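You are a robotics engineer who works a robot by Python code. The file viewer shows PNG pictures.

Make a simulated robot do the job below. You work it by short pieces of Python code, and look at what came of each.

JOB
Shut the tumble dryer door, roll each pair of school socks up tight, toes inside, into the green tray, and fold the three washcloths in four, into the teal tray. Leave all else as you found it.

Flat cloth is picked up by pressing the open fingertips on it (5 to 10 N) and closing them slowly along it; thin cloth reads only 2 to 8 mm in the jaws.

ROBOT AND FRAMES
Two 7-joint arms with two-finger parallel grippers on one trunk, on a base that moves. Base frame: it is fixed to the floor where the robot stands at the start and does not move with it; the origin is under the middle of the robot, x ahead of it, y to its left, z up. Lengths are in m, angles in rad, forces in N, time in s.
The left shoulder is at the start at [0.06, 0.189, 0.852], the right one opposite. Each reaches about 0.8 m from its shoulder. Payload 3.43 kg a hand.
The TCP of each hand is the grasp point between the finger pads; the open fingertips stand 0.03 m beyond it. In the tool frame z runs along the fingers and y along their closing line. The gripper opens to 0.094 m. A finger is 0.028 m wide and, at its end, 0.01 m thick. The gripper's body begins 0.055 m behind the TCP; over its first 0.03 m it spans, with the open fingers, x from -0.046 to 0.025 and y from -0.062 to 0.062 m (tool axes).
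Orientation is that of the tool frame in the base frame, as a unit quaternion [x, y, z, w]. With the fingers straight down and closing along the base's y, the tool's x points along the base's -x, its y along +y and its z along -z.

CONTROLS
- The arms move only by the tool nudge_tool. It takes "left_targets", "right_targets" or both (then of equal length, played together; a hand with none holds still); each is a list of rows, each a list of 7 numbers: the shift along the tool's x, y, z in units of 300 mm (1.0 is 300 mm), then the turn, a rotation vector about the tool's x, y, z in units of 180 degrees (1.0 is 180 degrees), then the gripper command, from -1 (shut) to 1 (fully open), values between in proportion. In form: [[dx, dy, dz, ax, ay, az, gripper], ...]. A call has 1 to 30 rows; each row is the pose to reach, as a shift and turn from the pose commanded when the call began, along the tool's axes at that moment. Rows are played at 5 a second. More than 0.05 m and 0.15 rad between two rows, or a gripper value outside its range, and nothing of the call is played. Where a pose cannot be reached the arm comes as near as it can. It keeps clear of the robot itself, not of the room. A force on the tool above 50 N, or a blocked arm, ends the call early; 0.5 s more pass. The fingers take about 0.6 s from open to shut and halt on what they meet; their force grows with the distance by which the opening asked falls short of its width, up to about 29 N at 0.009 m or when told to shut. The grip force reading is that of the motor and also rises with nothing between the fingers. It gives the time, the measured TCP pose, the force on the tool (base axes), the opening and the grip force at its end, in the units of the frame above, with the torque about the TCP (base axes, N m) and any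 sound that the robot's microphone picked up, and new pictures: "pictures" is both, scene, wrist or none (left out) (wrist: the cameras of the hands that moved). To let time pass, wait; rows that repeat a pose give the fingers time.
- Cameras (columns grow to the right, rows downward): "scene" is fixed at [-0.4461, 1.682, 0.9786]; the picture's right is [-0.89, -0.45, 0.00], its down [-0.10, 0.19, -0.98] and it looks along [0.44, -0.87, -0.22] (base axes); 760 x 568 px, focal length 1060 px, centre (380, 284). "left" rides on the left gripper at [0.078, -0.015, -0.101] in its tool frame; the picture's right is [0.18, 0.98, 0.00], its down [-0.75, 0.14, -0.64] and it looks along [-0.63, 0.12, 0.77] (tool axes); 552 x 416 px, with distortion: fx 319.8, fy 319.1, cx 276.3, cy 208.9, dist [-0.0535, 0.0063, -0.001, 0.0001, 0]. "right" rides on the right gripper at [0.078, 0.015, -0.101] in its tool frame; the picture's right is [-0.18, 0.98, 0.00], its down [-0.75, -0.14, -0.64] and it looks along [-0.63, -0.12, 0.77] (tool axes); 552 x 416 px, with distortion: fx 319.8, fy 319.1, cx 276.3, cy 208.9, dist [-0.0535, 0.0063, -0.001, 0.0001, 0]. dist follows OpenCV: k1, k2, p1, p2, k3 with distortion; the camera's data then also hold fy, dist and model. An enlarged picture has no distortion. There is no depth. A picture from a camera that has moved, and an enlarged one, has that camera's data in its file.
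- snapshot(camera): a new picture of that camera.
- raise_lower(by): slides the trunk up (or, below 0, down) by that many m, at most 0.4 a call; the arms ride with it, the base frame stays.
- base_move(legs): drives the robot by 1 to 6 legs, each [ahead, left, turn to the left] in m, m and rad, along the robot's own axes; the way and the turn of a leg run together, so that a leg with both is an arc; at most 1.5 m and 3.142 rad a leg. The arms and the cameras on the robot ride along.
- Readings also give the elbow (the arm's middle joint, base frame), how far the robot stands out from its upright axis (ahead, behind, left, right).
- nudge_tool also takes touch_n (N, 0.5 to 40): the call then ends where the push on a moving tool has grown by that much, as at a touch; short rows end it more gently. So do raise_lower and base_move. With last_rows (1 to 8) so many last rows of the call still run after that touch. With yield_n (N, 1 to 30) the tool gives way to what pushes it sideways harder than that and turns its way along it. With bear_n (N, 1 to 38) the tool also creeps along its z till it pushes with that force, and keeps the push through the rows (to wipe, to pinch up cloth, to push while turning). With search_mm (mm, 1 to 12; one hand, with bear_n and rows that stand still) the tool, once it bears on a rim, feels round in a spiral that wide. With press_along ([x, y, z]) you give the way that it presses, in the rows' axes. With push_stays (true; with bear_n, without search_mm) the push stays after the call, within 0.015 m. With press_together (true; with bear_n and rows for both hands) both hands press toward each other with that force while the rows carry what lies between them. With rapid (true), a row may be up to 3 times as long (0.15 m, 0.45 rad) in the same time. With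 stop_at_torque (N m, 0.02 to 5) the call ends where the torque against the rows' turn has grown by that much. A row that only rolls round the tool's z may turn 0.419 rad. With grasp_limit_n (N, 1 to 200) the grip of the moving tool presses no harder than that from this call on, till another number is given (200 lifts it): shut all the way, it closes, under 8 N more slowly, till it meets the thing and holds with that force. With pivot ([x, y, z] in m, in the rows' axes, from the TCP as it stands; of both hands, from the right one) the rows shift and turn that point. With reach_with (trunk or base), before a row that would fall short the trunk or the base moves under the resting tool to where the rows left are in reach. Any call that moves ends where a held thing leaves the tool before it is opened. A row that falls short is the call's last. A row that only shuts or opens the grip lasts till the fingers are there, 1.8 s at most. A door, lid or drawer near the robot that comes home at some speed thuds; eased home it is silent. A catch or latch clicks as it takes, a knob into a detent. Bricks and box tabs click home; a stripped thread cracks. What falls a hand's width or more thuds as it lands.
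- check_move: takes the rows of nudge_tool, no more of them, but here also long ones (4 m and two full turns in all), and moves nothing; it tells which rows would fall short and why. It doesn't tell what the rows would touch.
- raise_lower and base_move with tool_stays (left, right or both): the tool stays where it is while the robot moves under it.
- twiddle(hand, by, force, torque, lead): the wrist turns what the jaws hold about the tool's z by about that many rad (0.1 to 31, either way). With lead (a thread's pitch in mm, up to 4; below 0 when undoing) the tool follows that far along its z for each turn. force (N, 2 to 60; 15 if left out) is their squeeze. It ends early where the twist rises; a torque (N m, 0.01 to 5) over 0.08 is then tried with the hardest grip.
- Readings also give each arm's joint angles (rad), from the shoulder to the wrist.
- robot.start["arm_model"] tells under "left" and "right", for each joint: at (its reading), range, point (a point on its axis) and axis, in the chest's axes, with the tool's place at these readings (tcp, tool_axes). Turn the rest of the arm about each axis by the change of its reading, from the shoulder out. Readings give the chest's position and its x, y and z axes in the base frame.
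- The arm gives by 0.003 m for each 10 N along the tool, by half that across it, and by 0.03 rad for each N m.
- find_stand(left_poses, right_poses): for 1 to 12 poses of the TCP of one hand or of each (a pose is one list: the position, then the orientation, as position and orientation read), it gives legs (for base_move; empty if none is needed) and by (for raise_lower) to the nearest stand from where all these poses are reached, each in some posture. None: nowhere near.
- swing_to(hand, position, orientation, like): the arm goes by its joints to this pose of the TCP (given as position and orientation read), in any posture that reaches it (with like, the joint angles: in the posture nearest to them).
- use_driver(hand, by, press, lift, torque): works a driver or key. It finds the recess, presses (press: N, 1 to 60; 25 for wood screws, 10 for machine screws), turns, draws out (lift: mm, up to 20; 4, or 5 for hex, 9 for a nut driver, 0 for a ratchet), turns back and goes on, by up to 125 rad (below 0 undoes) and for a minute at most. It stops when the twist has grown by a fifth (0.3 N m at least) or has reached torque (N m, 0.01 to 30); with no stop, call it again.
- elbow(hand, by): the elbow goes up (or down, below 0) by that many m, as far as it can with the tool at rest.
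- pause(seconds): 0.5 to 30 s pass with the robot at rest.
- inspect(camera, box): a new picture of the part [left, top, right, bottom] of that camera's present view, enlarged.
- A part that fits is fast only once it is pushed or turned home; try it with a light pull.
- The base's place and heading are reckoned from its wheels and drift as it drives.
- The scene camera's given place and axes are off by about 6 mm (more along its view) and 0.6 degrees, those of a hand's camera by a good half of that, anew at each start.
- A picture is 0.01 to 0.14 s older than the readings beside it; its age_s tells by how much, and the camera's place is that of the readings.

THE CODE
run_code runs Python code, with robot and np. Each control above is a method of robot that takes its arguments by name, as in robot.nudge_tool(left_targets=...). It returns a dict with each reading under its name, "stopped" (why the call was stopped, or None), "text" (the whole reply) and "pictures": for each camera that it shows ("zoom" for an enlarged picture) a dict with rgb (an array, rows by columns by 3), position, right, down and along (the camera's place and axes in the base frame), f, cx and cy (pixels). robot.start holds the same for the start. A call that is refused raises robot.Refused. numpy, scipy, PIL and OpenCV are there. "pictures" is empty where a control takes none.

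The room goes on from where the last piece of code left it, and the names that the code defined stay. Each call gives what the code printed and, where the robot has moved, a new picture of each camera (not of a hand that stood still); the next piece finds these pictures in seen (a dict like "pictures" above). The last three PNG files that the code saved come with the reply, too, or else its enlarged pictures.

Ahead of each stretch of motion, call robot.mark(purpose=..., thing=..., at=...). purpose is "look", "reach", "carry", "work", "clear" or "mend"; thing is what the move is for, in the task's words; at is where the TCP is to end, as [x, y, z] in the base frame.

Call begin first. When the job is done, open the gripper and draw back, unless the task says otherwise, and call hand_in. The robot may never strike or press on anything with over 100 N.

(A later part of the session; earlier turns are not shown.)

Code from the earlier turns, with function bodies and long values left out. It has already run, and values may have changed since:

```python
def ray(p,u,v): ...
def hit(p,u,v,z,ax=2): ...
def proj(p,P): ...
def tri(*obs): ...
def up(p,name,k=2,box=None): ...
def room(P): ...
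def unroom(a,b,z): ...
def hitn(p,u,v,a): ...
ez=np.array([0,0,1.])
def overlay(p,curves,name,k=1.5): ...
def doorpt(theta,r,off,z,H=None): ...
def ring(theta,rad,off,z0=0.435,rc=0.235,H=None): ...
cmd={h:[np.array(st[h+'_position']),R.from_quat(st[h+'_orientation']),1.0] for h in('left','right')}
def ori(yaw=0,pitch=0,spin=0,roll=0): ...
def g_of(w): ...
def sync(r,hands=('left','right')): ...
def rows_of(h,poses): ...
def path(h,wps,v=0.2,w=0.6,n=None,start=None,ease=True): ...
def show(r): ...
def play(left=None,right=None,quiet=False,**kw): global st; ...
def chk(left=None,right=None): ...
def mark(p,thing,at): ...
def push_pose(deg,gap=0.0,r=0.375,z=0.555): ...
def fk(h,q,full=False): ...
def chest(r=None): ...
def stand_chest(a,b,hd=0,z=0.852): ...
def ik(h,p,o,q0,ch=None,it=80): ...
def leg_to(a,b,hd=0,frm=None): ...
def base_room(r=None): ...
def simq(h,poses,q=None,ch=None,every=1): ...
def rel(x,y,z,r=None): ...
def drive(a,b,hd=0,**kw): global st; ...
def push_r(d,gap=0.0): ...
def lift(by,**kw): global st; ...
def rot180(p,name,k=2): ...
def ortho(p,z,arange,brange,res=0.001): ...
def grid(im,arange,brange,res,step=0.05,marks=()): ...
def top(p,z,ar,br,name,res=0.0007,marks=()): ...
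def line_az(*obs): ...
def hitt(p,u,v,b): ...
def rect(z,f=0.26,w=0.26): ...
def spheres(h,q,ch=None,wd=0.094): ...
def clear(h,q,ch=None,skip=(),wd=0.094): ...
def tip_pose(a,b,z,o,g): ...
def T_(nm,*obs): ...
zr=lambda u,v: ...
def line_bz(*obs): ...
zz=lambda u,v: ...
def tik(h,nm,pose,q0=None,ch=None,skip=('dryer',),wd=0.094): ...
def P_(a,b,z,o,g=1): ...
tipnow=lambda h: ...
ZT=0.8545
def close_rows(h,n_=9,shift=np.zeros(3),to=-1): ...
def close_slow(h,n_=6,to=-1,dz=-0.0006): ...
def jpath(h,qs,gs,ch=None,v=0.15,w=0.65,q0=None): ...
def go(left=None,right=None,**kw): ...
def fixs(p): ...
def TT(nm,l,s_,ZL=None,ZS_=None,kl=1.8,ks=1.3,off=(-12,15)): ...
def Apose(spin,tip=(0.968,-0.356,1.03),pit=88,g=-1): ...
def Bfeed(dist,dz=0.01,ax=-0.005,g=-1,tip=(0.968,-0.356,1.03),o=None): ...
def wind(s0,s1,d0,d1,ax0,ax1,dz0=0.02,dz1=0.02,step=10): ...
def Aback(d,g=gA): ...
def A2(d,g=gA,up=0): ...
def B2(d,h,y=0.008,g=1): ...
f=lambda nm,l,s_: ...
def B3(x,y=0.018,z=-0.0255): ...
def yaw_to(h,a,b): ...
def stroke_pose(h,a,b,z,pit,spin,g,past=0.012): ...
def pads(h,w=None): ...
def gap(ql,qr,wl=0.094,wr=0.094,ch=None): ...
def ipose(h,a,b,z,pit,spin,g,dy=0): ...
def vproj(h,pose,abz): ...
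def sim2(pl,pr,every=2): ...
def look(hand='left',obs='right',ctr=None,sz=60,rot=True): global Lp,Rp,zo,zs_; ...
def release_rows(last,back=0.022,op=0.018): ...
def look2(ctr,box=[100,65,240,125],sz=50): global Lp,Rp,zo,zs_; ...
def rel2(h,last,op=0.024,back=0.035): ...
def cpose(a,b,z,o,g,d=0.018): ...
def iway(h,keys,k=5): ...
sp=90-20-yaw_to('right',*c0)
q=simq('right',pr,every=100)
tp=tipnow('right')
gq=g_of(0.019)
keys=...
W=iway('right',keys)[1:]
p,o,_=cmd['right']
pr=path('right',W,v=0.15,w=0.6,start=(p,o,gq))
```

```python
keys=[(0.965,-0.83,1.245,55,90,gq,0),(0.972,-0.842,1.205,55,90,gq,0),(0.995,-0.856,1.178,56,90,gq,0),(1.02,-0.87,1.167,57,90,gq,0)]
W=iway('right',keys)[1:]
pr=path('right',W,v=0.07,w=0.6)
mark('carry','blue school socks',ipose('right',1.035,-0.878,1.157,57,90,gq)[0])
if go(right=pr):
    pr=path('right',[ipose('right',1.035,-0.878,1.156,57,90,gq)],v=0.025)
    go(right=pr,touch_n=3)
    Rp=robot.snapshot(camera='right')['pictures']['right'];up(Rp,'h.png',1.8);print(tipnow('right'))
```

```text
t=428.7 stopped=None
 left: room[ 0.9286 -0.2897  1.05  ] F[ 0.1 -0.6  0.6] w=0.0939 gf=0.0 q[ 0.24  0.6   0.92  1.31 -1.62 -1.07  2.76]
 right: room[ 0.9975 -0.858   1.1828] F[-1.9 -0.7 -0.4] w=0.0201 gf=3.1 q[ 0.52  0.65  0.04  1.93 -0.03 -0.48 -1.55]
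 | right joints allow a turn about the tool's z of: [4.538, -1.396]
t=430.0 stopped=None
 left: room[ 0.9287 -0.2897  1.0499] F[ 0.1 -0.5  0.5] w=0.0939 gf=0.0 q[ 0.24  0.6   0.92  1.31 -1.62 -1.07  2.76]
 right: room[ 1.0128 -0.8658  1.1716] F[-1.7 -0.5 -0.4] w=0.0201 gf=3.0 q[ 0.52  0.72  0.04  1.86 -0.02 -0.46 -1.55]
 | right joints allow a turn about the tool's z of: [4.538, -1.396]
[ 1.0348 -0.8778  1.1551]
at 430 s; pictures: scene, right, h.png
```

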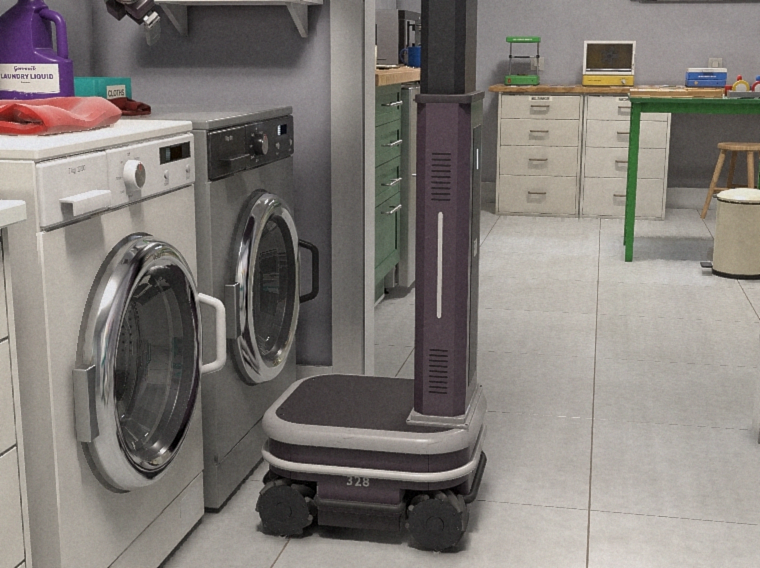

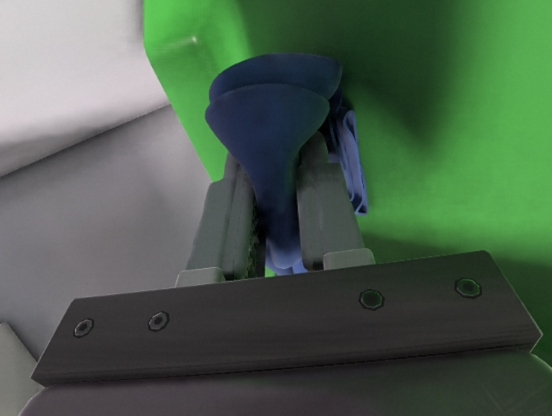

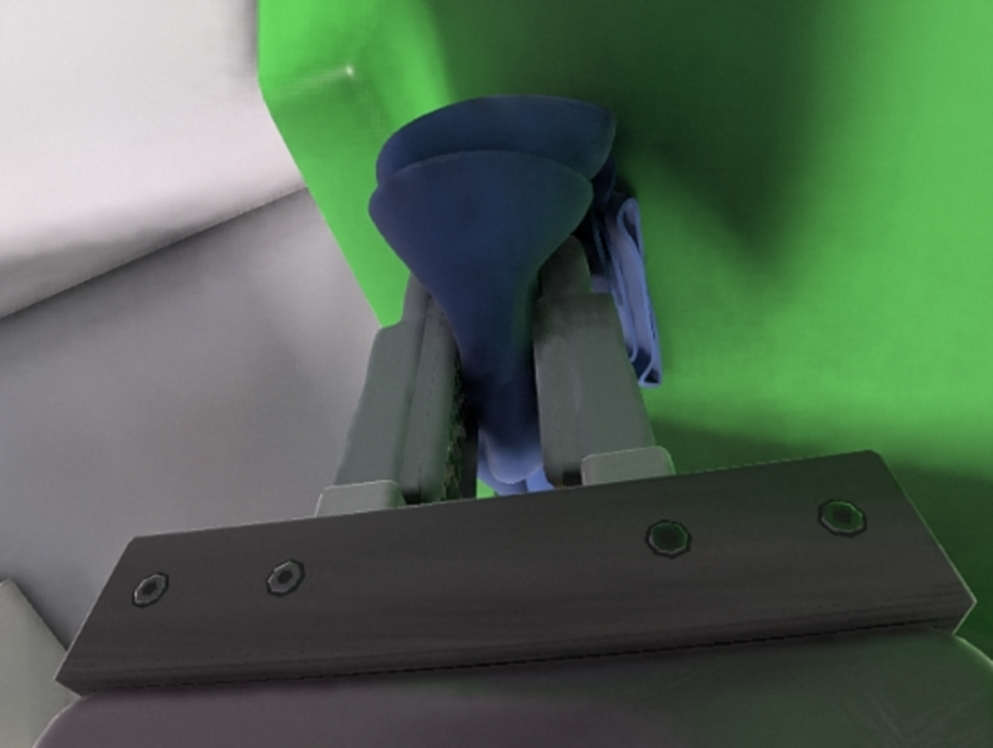

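```python
def rel3(h,w0,w1=0.06,back=0.055):
    p,o,_=cmd[h];yv=o.apply([0,1,0]);yv=yv*np.sign(yv[2]);zv=o.apply([0,0,1]);hv=zv*[1,1,0];hv/=np.linalg.norm(hv)
    rr=[(p+yv*(w-w0)/2+ez*0.001,o,g_of(w)) for w in np.linspace(w0,w1,5)[1:]]
    p1=rr[-1][0]
    return rr+path(h,[(p1-hv*back*0.55+ez*0.004,o,g_of(w1)),(p1-hv*back+ez*0.02,o,g_of(w1)),(p1-hv*(back+0.012)+ez*0.055,o,g_of(w1))],v=0.06,start=rr[-1])
pr=rel3('right',0.02)
sim2(None,pr,3)
mark('clear','blue school socks',pr[-1][0])
if go(right=pr):
    Rp=robot.snapshot(camera='right')['pictures']['right'];up(Rp,'h.png',1.8);print(tipnow('right'))
    top(Rp,1.15,(0.93,1.13),(-0.98,-0.78),'t.png',res=0.0003)
```

```text
0 [ 0.24  0.6   0.92  1.31 -1.62 -1.07  2.76] 0 [ 0.51  0.72  0.03  1.85 -0.01 -0.45 -1.57] 0.0 (0.258, 'up1', 'up1') {} {'shelf': (-0.016, 'body'), 'wall': (0.025, 'cam')}
3 [ 0.24  0.6   0.92  1.31 -1.62 -1.07  2.76] 0 [ 0.51  0.71  0.01  1.82 -0.01 -0.39 -1.57] 0.0 (0.258, 'up1', 'up1') {} {'shelf': (-0.014, 'fing'), 'wall': (0.021, 'cam')}
6 [ 0.24  0.6   0.92  1.31 -1.62 -1.07  2.76] 0 [ 0.51  0.64  0.03  1.92 -0.01 -0.45 -1.57] 0.0 (0.258, 'up1', 'up1') {} {'shelf': (-0.014, 'fing'), 'wall': (0.033, 'cam')}
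9 [ 0.24  0.6   0.92  1.31 -1.62 -1.07  2.76] 0 [ 0.51  0.53  0.05  2.04 -0.01 -0.47 -1.57] 0.0 (0.258, 'up1', 'up1') {} {'shelf': (-0.014, 'fing'), 'wall': (0.048, 'cam')}
12 [ 0.24  0.6   0.92  1.31 -1.62 -1.07  2.76] 0 [ 0.51  0.45  0.02  2.09 -0.01 -0.42 -1.57] 0.0 (0.258, 'up1', 'up1') {} {'shelf': (0.0, 'fing')}
13 [ 0.24  0.6   0.92  1.31 -1.62 -1.07  2.76] 0 [ 0.51  0.44  0.02  2.09 -0.01 -0.4  -1.57] 0.0 (0.258, 'up1', 'up1') {} {'shelf': (0.008, 'fing')}
t=433.3 stopped=None
 left: room[ 0.9285 -0.2895  1.0499] F[ 0.1 -0.5  0.5] w=0.0939 gf=0.1 q[ 0.24  0.6   0.92  1.31 -1.62 -1.07  2.76]
 right: room[ 0.9639 -0.838   1.2451] F[-1.7 -0.4 -0.4] w=0.06 gf=0.1 q[ 0.52  0.42  0.04  2.08 -0.02 -0.4  -1.55]
 | right joints allow a turn about the tool's z of: [4.538, -1.396]
[ 0.986  -0.8501  1.2288]
at 433 s; pictures: scene, right, h.png, t.png
```

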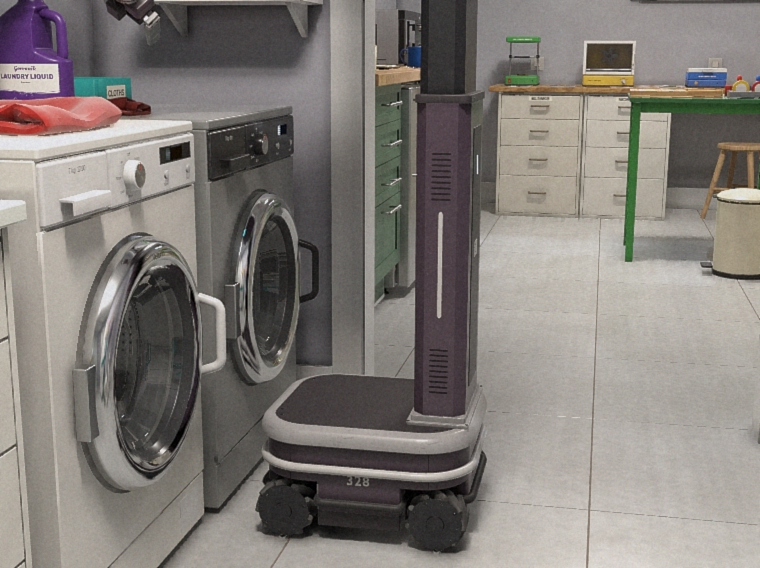

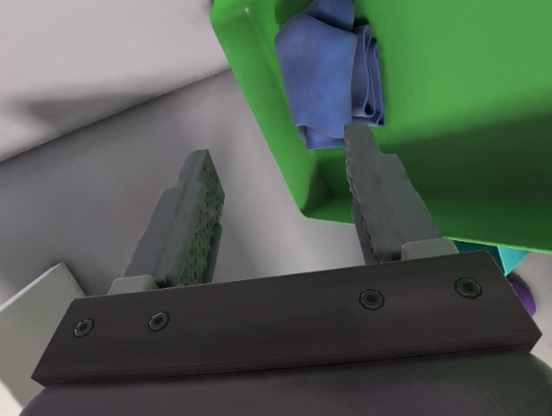

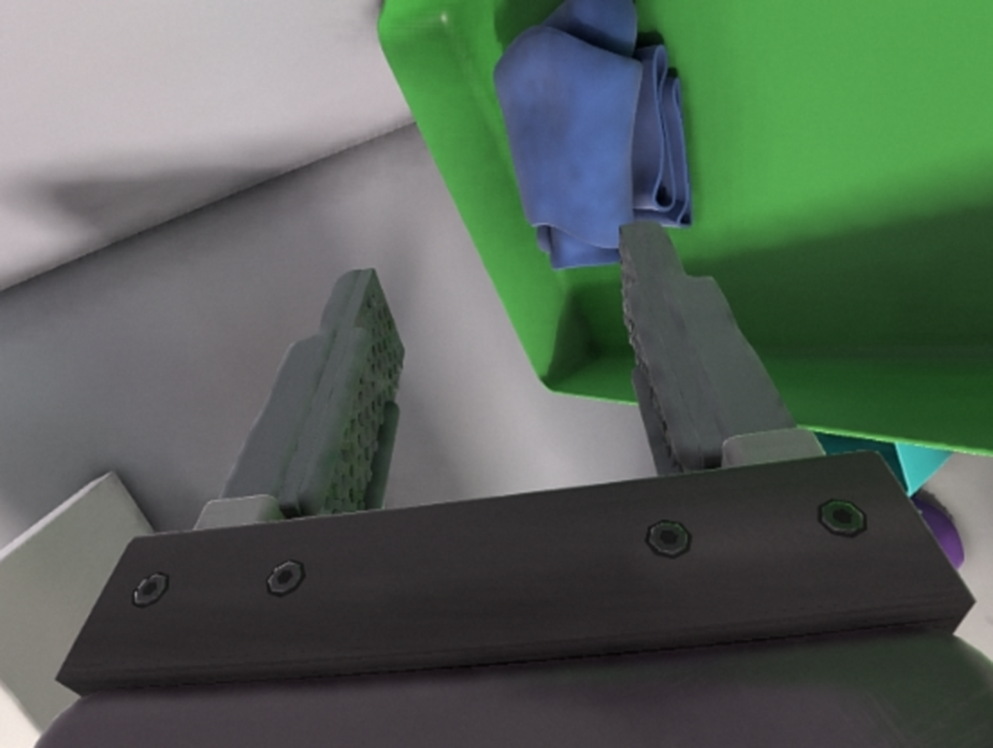

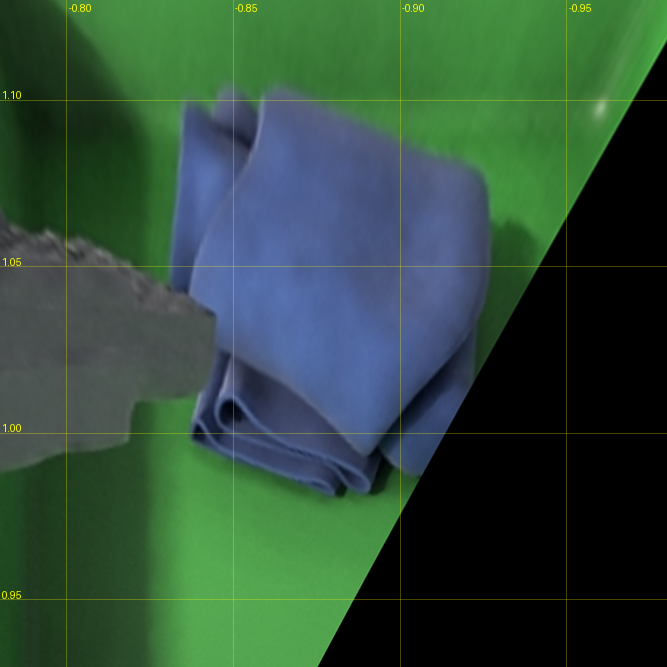

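```python
zb=robot.inspect(camera='right',box=[240,0,440,160])['pictures']['zoom'];up(zb,'h.png',1.8)
Lp=robot.snapshot(camera='left')['pictures']['left']
zo=robot.inspect(camera='left',box=[215,120,415,275])['pictures']['zoom'];up(zo,'o.png',1.8)
zs_=robot.inspect(camera='scene',box=[85,75,185,130])['pictures']['zoom'];up(zs_,'s.png',1.3)
```

```text
at 433 s; pictures: h.png, o.png, s.png
```

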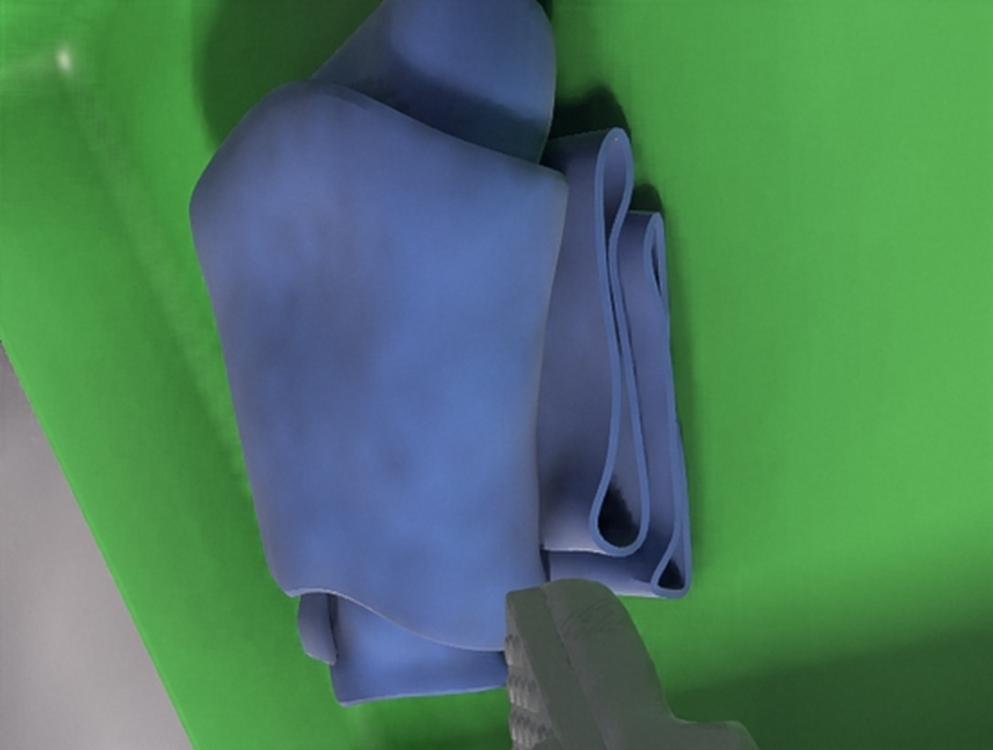

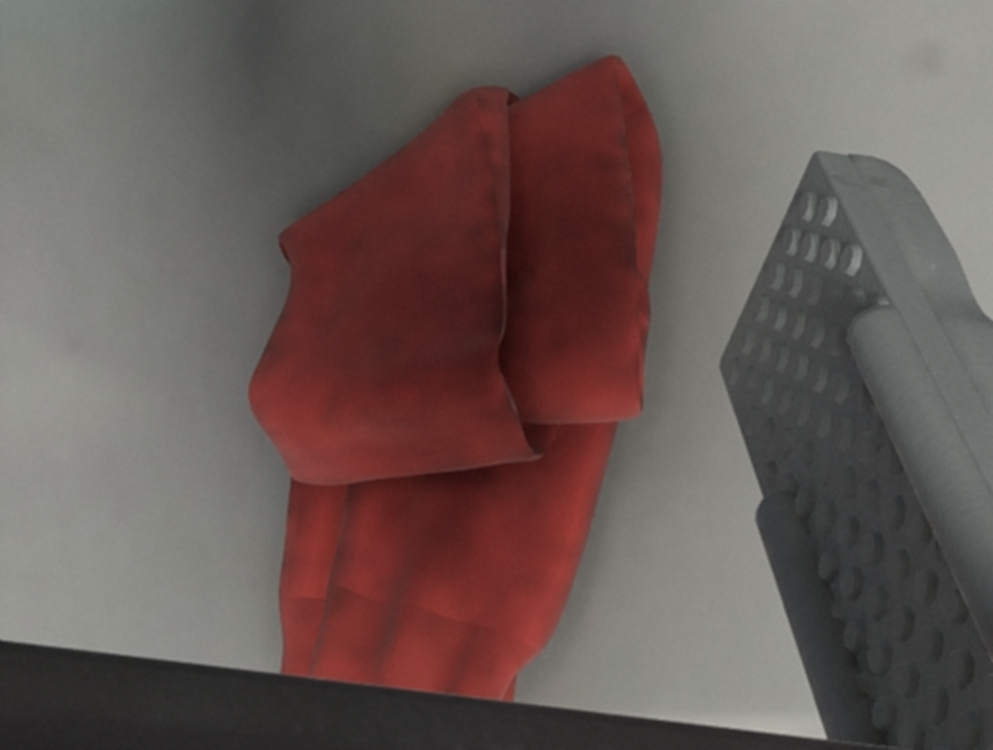

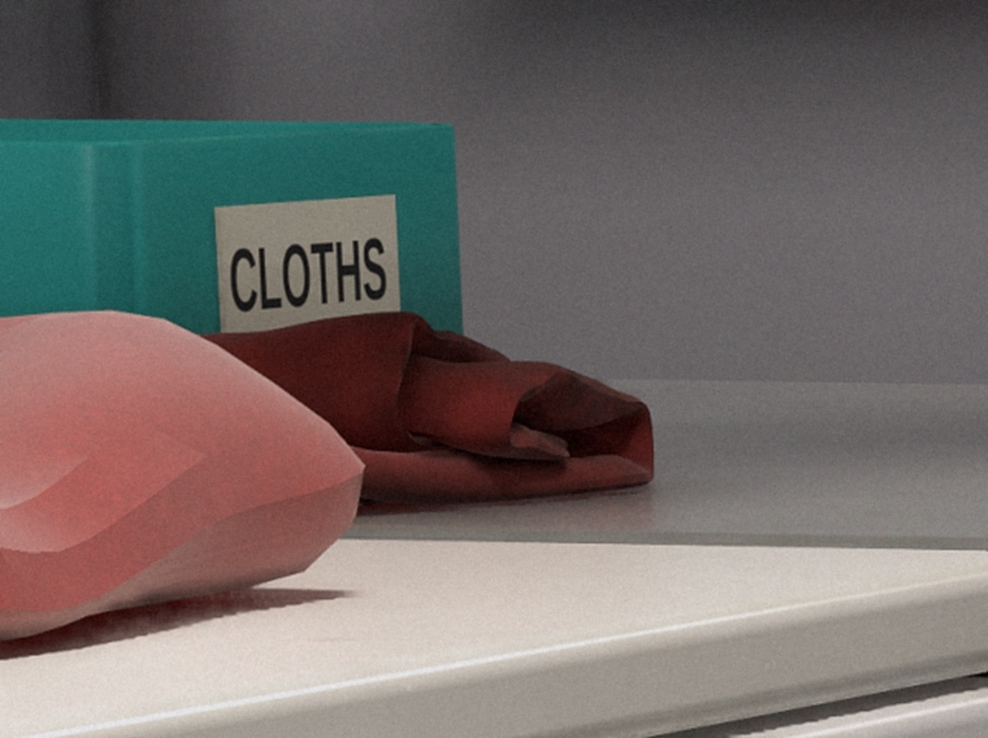

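```python
top(Lp,0.875,(0.90,1.10),(-0.46,-0.24),'t.png',res=0.0003)
qR=tik('right','pinch',tip_pose(0.995,-0.335,ZT+0.01,ori(0,0,0),0),q0=[-0.45,1.3,0,1.3,0,0.55,0.45])
qR2=tik('right','lift',ipose('right',0.9,-0.45,1.12,20,45,0),q0=qR)
for b_,z_,pit,yw in[(-0.20,1.05,66,-72),(-0.17,1.05,68,-72),(-0.15,1.05,70,-72)]:
    P=P_(0.925,b_,z_,ori(yw,pit,138),1)
    ql=tik('left',str((b_,z_,pit)),P)
    print(gap(ql,qR),gap(ql,qR2),[vproj('left',P,x) for x in[(1.03,-0.6,0.87),(0.85,-0.6,0.87),(0.95,-0.52,0.87),(0.995,-0.335,0.87)]])
```

```text
pinch [-0.47  1.66 -0.16  0.78 -0.    0.86  0.47] 0.0001 {'washer': (0.039, 'fing')}
lift [-0.33  0.47 -0.04  2.2  -0.01  0.16 -0.77] 0.0001 {}
(-0.2, 1.05, 66) [ 0.47  0.76  0.82  1.18 -1.88 -1.25  2.82] 0.0 {}
(0.075, 'fing', 'wrist') (0.228, 'fing', 'fing') [array([289.,   0., 555.]), array([423., -63., 531.]), array([343.,  18., 472.]), array([306., 154., 361.])]
(-0.17, 1.05, 68) [ 0.54  0.82  0.77  1.11 -1.94 -1.32  2.84] 0.0 {}
(0.105, 'fing', 'wrist') (0.254, 'fing', 'fing') [array([295.,  -3., 582.]), array([424., -65., 558.]), array([347.,  12., 498.]), array([310., 138., 378.])]
(-0.15, 1.05, 70) [ 0.59  0.88  0.74  1.06 -1.97 -1.38  2.86] 0.0001 {}
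(0.126, 'fing', 'wrist') (0.254, 'up1', 'up1') [array([301.,  -0., 601.]), array([426., -61., 577.]), array([351.,  12., 516.]), array([315., 131., 391.])]
at 433 s; pictures: t.png
```

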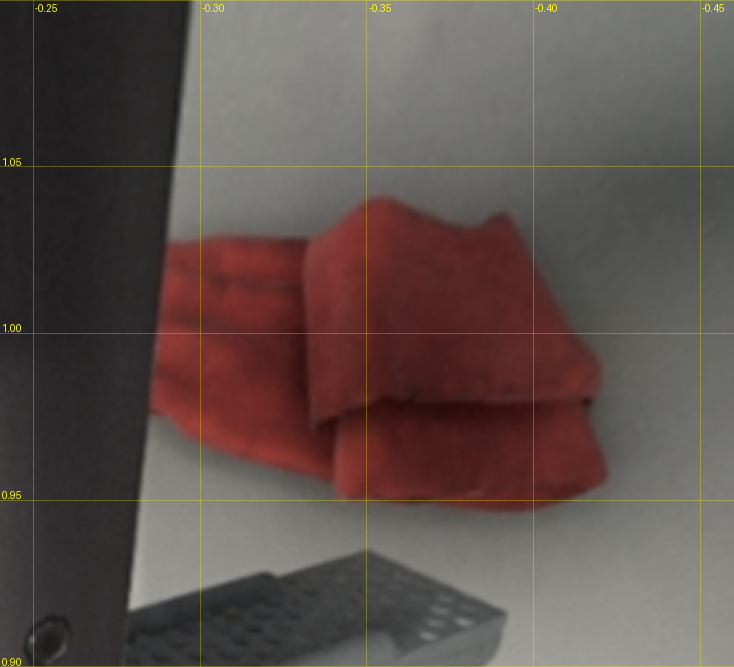

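```python
for a_,b_,z_,pit,yw,s_ in[(0.90,-0.215,1.04,80,-80,160),(0.89,-0.22,1.03,78,-78,155),(0.88,-0.23,1.03,76,-75,155)]:
    P=P_(a_,b_,z_,ori(yw,pit,s_),1)
    ql=tik('left',str((b_,z_,pit)),P)
    print(gap(ql,qR),gap(ql,qR2),[vproj('left',P,x) for x in[(1.03,-0.6,0.87),(0.85,-0.6,0.87),(0.95,-0.52,0.87),(0.995,-0.335,0.87)]])
```

```text
(-0.215, 1.04, 80) [ 0.49  1.22  0.2   1.5  -1.91 -1.47  3.  ] 0.0002 {}
(0.071, 'fing', 'wrist') (0.202, 'fing', 'fing') [array([250.,  90., 560.]), array([363.,  82., 538.]), array([292., 116., 476.]), array([233., 218., 355.])]
(-0.22, 1.03, 78) [ 0.49  0.93  0.8   1.13 -1.9  -1.45  2.97] 0.0 {}
(0.071, 'fing', 'wrist') (0.205, 'fing', 'fing') [array([253.,  77., 553.]), array([370.,  59., 524.]), array([296., 101., 466.]), array([236., 210., 350.])]
(-0.23, 1.03, 76) [ 0.48  0.85  0.87  1.21 -1.84 -1.38  2.92] 0.0 {}
(0.069, 'fing', 'wrist') (0.196, 'fing', 'fing') [array([256.,  67., 546.]), array([376.,  52., 512.]), array([297.,  95., 458.]), array([231., 206., 350.])]
at 433 s; pictures: none, as the robot has not moved
```

```python
tp=tipnow('right')
PL=P_(0.89,-0.225,1.03,ori(-78,76,152),1)
y0=yaw_to('right',0.995,-0.338)
keys=[(tp[0],tp[1],tp[2],57,90,g_of(0.06),0),(0.975,-0.72,1.245,55,86,0.1,0),(0.975,-0.575,1.17,44,62,0,0),(0.98,-0.45,1.03,22,20,-0.1,0),(0.995,-0.338,0.915,0,-y0,g_of(0.04),0)]
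W=iway('right',keys)[1:]
pr=path('right',W,v=0.18,w=0.7)
pl=path('left',[PL],n=10)
sim2(pl,pr,2)
mark('reach','red school socks',W[-1][0])
if go(left=pl,right=pr):
    look2((0.99,-0.36),box=[85,75,185,130])
    top(Rp,0.875,(0.90,1.10),(-0.46,-0.24),'t.png',res=0.0003)
```

```text
0 [ 0.25  0.63  0.9   1.29 -1.65 -1.1   2.78] 0.0 [ 0.48  0.39  0.03  2.12 -0.01 -0.39 -1.56] 0.0 (0.258, 'up1', 'up1') {} {'shelf': (0.015, 'fing')}
2 [ 0.3   0.68  0.89  1.27 -1.7  -1.16  2.81] 0.0 [ 0.41  0.31  0.04  2.2  -0.01 -0.39 -1.54] 0.0 (0.258, 'up1', 'up1') {} {'shelf': (0.023, 'fing')}
4 [ 0.36  0.75  0.87  1.23 -1.77 -1.24  2.84] 0.0 [ 0.31  0.25  0.04  2.27 -0.01 -0.38 -1.51] 0.0 (0.258, 'up1', 'up1') {} {'shelf': (0.045, 'fing')}
6 [ 0.42  0.82  0.85  1.19 -1.83 -1.32  2.88] 0.0 [ 0.18  0.24  0.05  2.3  -0.   -0.36 -1.4 ] 0.0 (0.258, 'up1', 'up1') {} {}
8 [ 0.46  0.88  0.83  1.16 -1.87 -1.38  2.91] 0.0 [ 0.04  0.31  0.08  2.28 -0.   -0.34 -1.19] 0.0 (0.258, 'up1', 'up1') {} {}
10 [ 0.47  0.9   0.82  1.15 -1.89 -1.41  2.92] 0.0 [-0.09  0.44  0.09  2.19  0.01 -0.26 -0.93] 0.0 (0.258, 'up1', 'up1') {} {}
12 [ 0.47  0.9   0.82  1.15 -1.89 -1.41  2.92] 0.0 [-0.2   0.62  0.09  2.02  0.04 -0.11 -0.65] 0.0 (0.203, 'fing', 'fing') {} {}
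14 [ 0.47  0.9   0.82  1.15 -1.89 -1.41  2.92] 0.0 [-0.29  0.85  0.    1.85 -0.02  0.08 -0.28] 0.0 (0.148, 'fing', 'fing') {} {}
16 [ 0.47  0.9   0.82  1.15 -1.89 -1.41  2.92] 0.0 [-0.36  1.04 -0.04  1.62 -0.    0.29 -0.03] 0.0 (0.107, 'fing', 'fing') {} {}
18 [ 0.47  0.9   0.82  1.15 -1.89 -1.41  2.92] 0.0 [-0.41  1.22 -0.09  1.39 -0.01  0.5   0.2 ] 0.0 (0.08, 'fing', 'body') {} {}
20 [ 0.47  0.9   0.82  1.15 -1.89 -1.41  2.92] 0.0 [-0.45  1.4  -0.15  1.14 -0.    0.72  0.38] 0.0 (0.056, 'fing', 'body') {} {}
21 [ 0.47  0.9   0.82  1.15 -1.89 -1.41  2.92] 0.0 [-0.47  1.5  -0.18  0.98 -0.    0.84  0.47] 0.0 (0.05, 'fing', 'body') {} {}
t=438.8 stopped=None
 left: room[ 0.8889 -0.2237  1.0295] F[ 0.1 -0.3  0.8] w=0.0939 gf=0.2 q[ 0.48  0.91  0.82  1.16 -1.89 -1.4   2.9 ]
 right: room[ 0.995  -0.3374  0.945 ] F[-0.5 -0.3  0.5] w=0.0408 gf=0.2 q[-0.46  1.5  -0.17  0.99  0.    0.82  0.46]
 | left joints allow a turn about the tool's z of: [6.283, -0.175] | right joints allow a turn about the tool's z of: [2.443, -3.491]
tip [ 0.995  -0.3373  0.915 ]
at 439 s; pictures: scene, right, left, o.png, s.png, t.png
```

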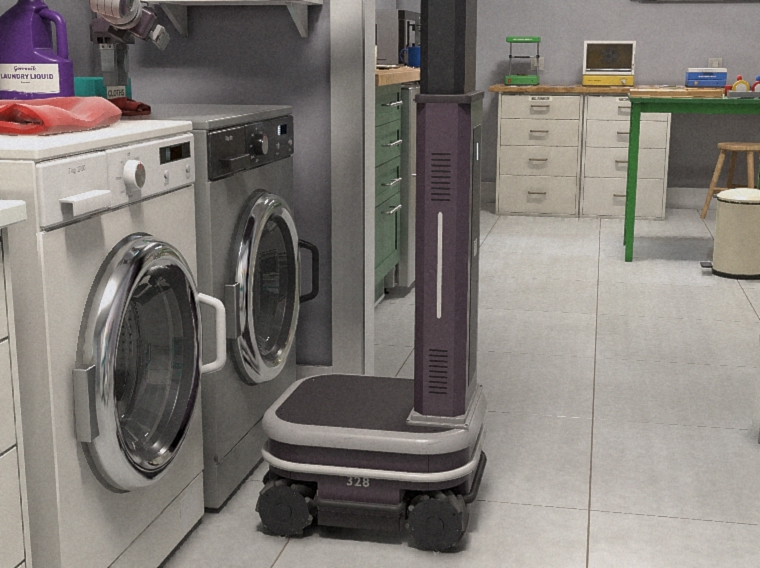

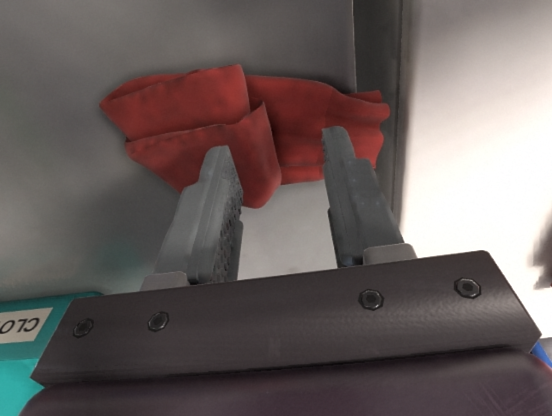

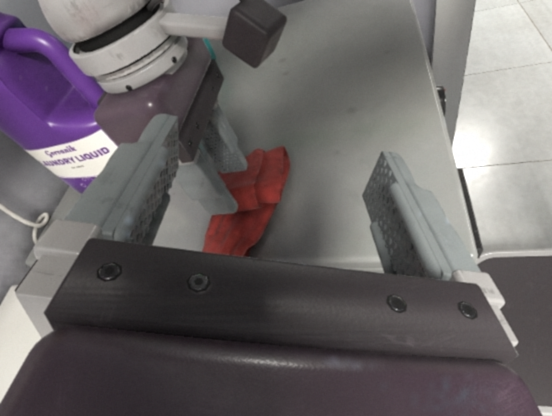

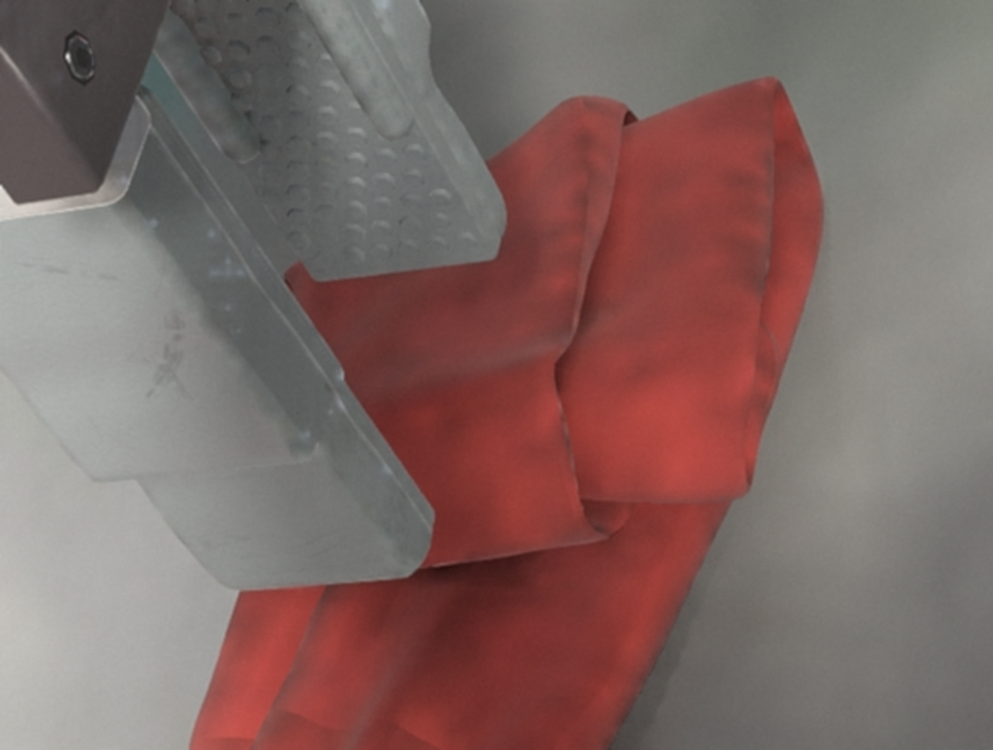

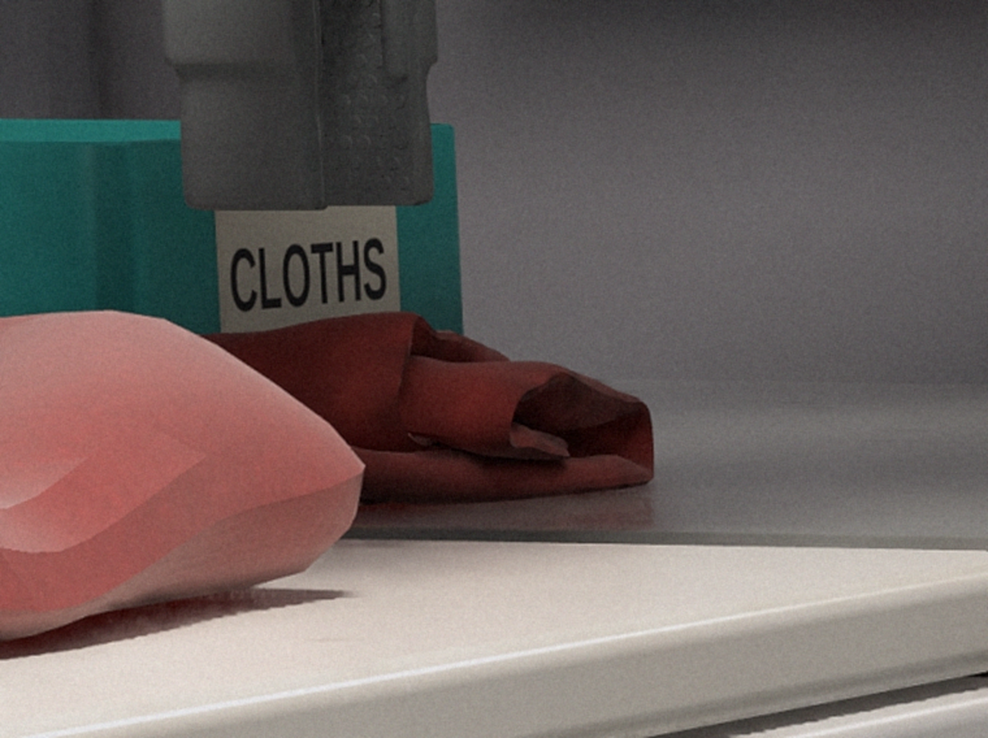

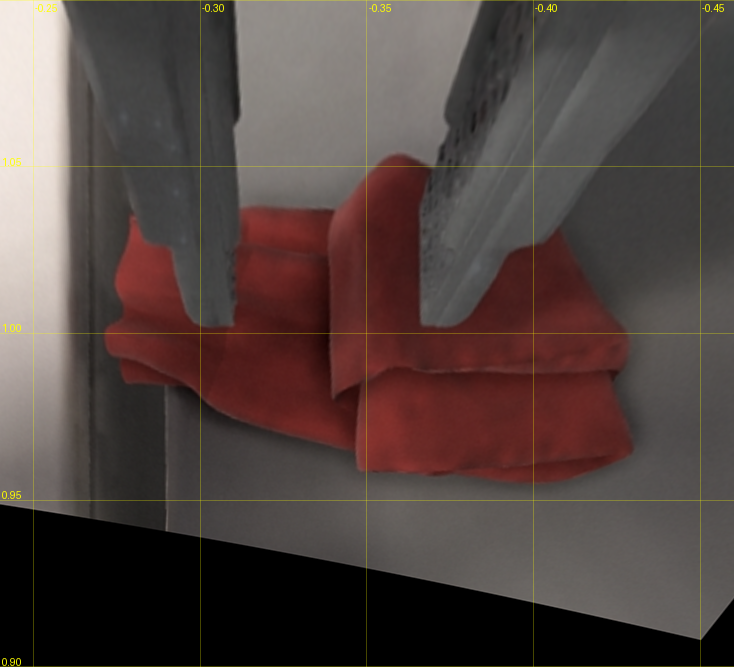

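```python
oV=ori(0,0,0)
mark('reach','red school socks',tip_pose(0.998,-0.346,ZT+0.012,oV,0)[0])
pr=path('right',[tip_pose(0.998,-0.346,ZT+0.035,oV,g_of(0.044)),tip_pose(0.998,-0.346,ZT+0.012,oV,g_of(0.044))],v=0.06)
for w_ in (0.035,0.026,0.017,0.008):
    pr.append(tip_pose(0.998,-0.346-(0.044-w_)/2,ZT+0.012,oV,g_of(w_)))
pr+=[(pr[-1][0],pr[-1][1],-1)]
go(right=pr)
look2((0.99,-0.36),box=[85,75,185,130])
```

```text
t=441.5 stopped=None
 left: room[ 0.8888 -0.2238  1.0295] F[ 0.1 -0.3  0.8] w=0.0939 gf=0.1 q[ 0.48  0.91  0.82  1.16 -1.89 -1.4   2.9 ]
 right: room[ 0.9986 -0.3633  0.8975] F[-0.1  0.1  1.4] w=0.0045 gf=27.6 q[-0.42  1.6  -0.14  0.9   0.    0.78  0.42]
 | right joints allow a turn about the tool's z of: [2.443, -3.316]
tip [ 0.9985 -0.3632  0.8675]
at 442 s; pictures: scene, right, h.png, o.png, s.png
```

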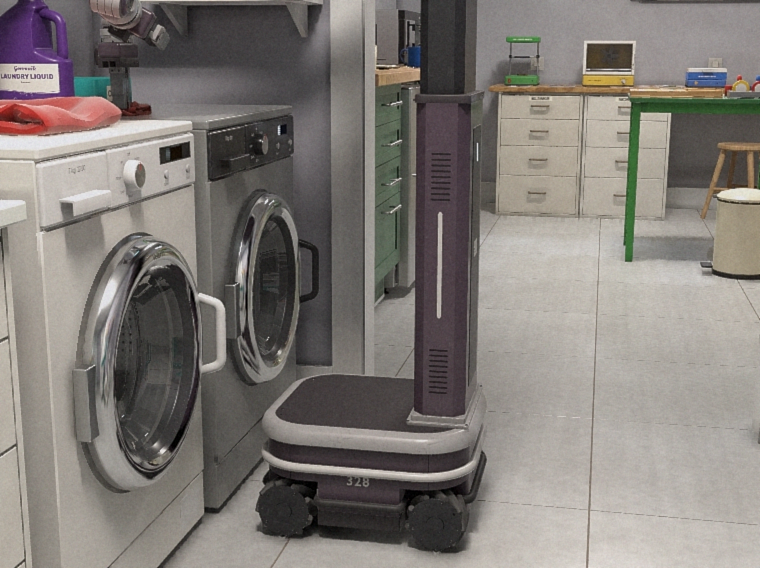

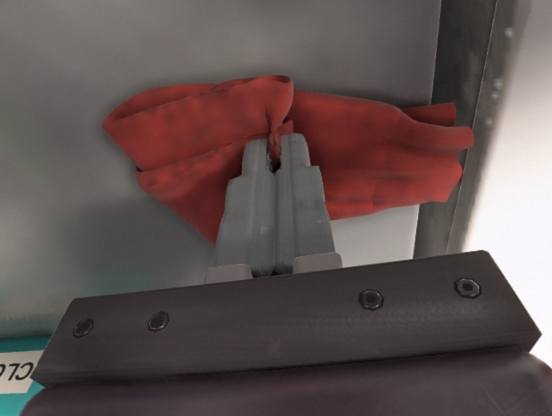

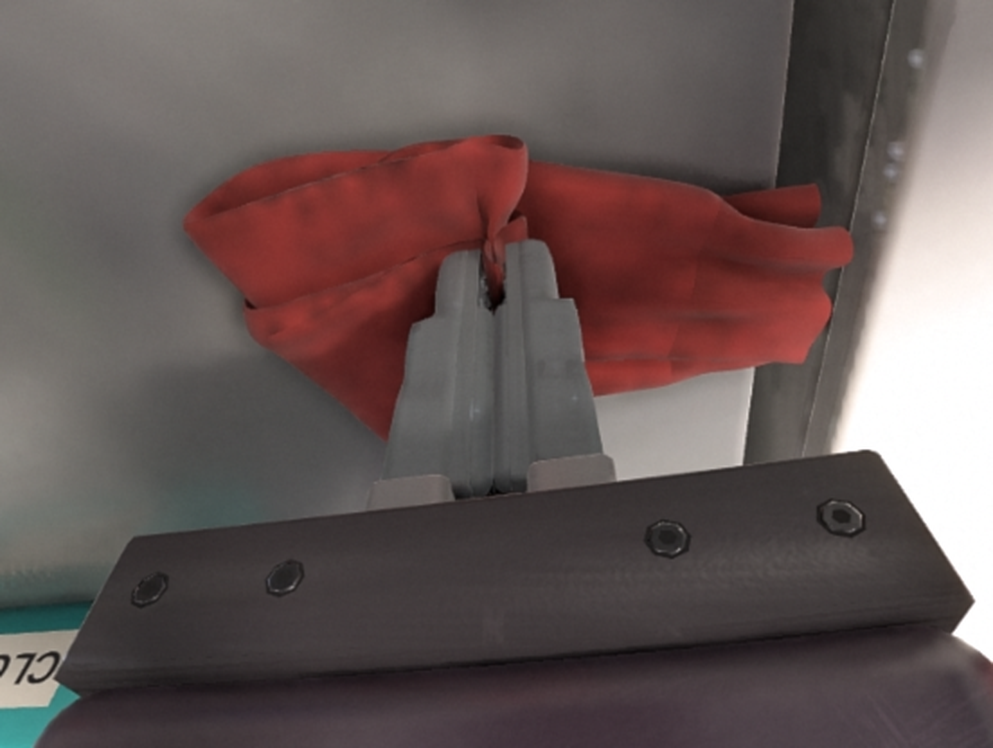

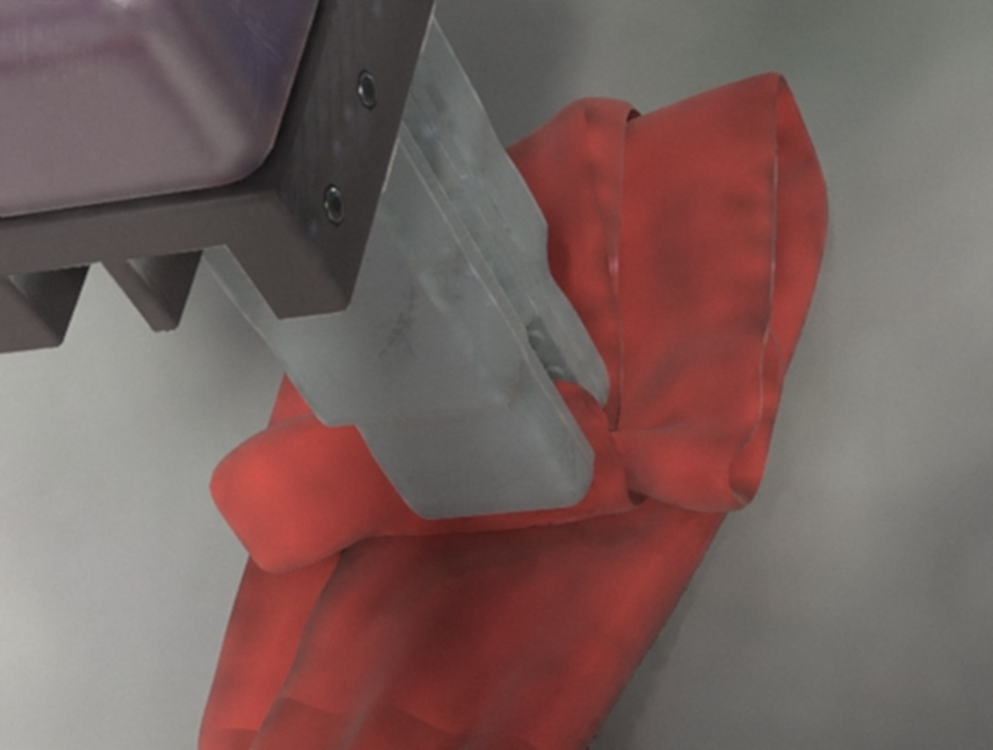

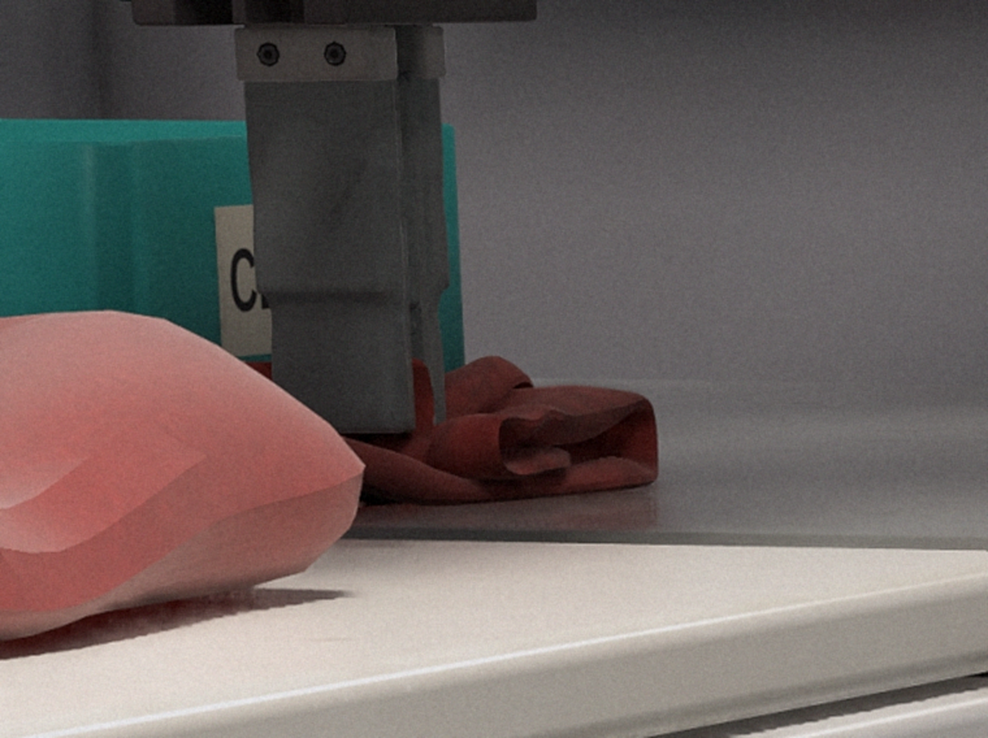

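```python
pr=path('right',[tip_pose(0.997,-0.375,ZT+0.065,oV,-1)],v=0.08)
mark('carry','red school socks',pr[-1][0])
go(right=pr)
look2((0.99,-0.37),box=[85,60,205,130])
```

```text
t=443.1 stopped=None
 left: room[ 0.8887 -0.2237  1.0295] F[ 0.  -0.3  0.9] w=0.0939 gf=0.2 q[ 0.48  0.91  0.82  1.16 -1.89 -1.4   2.9 ]
 right: room[ 0.9966 -0.374   0.9494] F[-0.2 -0.3  0.6] w=0.0045 gf=27.4 q[-0.4   1.41 -0.11  1.09  0.    0.76  0.4 ]
 | right joints allow a turn about the tool's z of: [2.618, -3.316]
tip [ 0.9965 -0.374   0.9194]
at 444 s; pictures: scene, right, h.png, o.png, s.png
```

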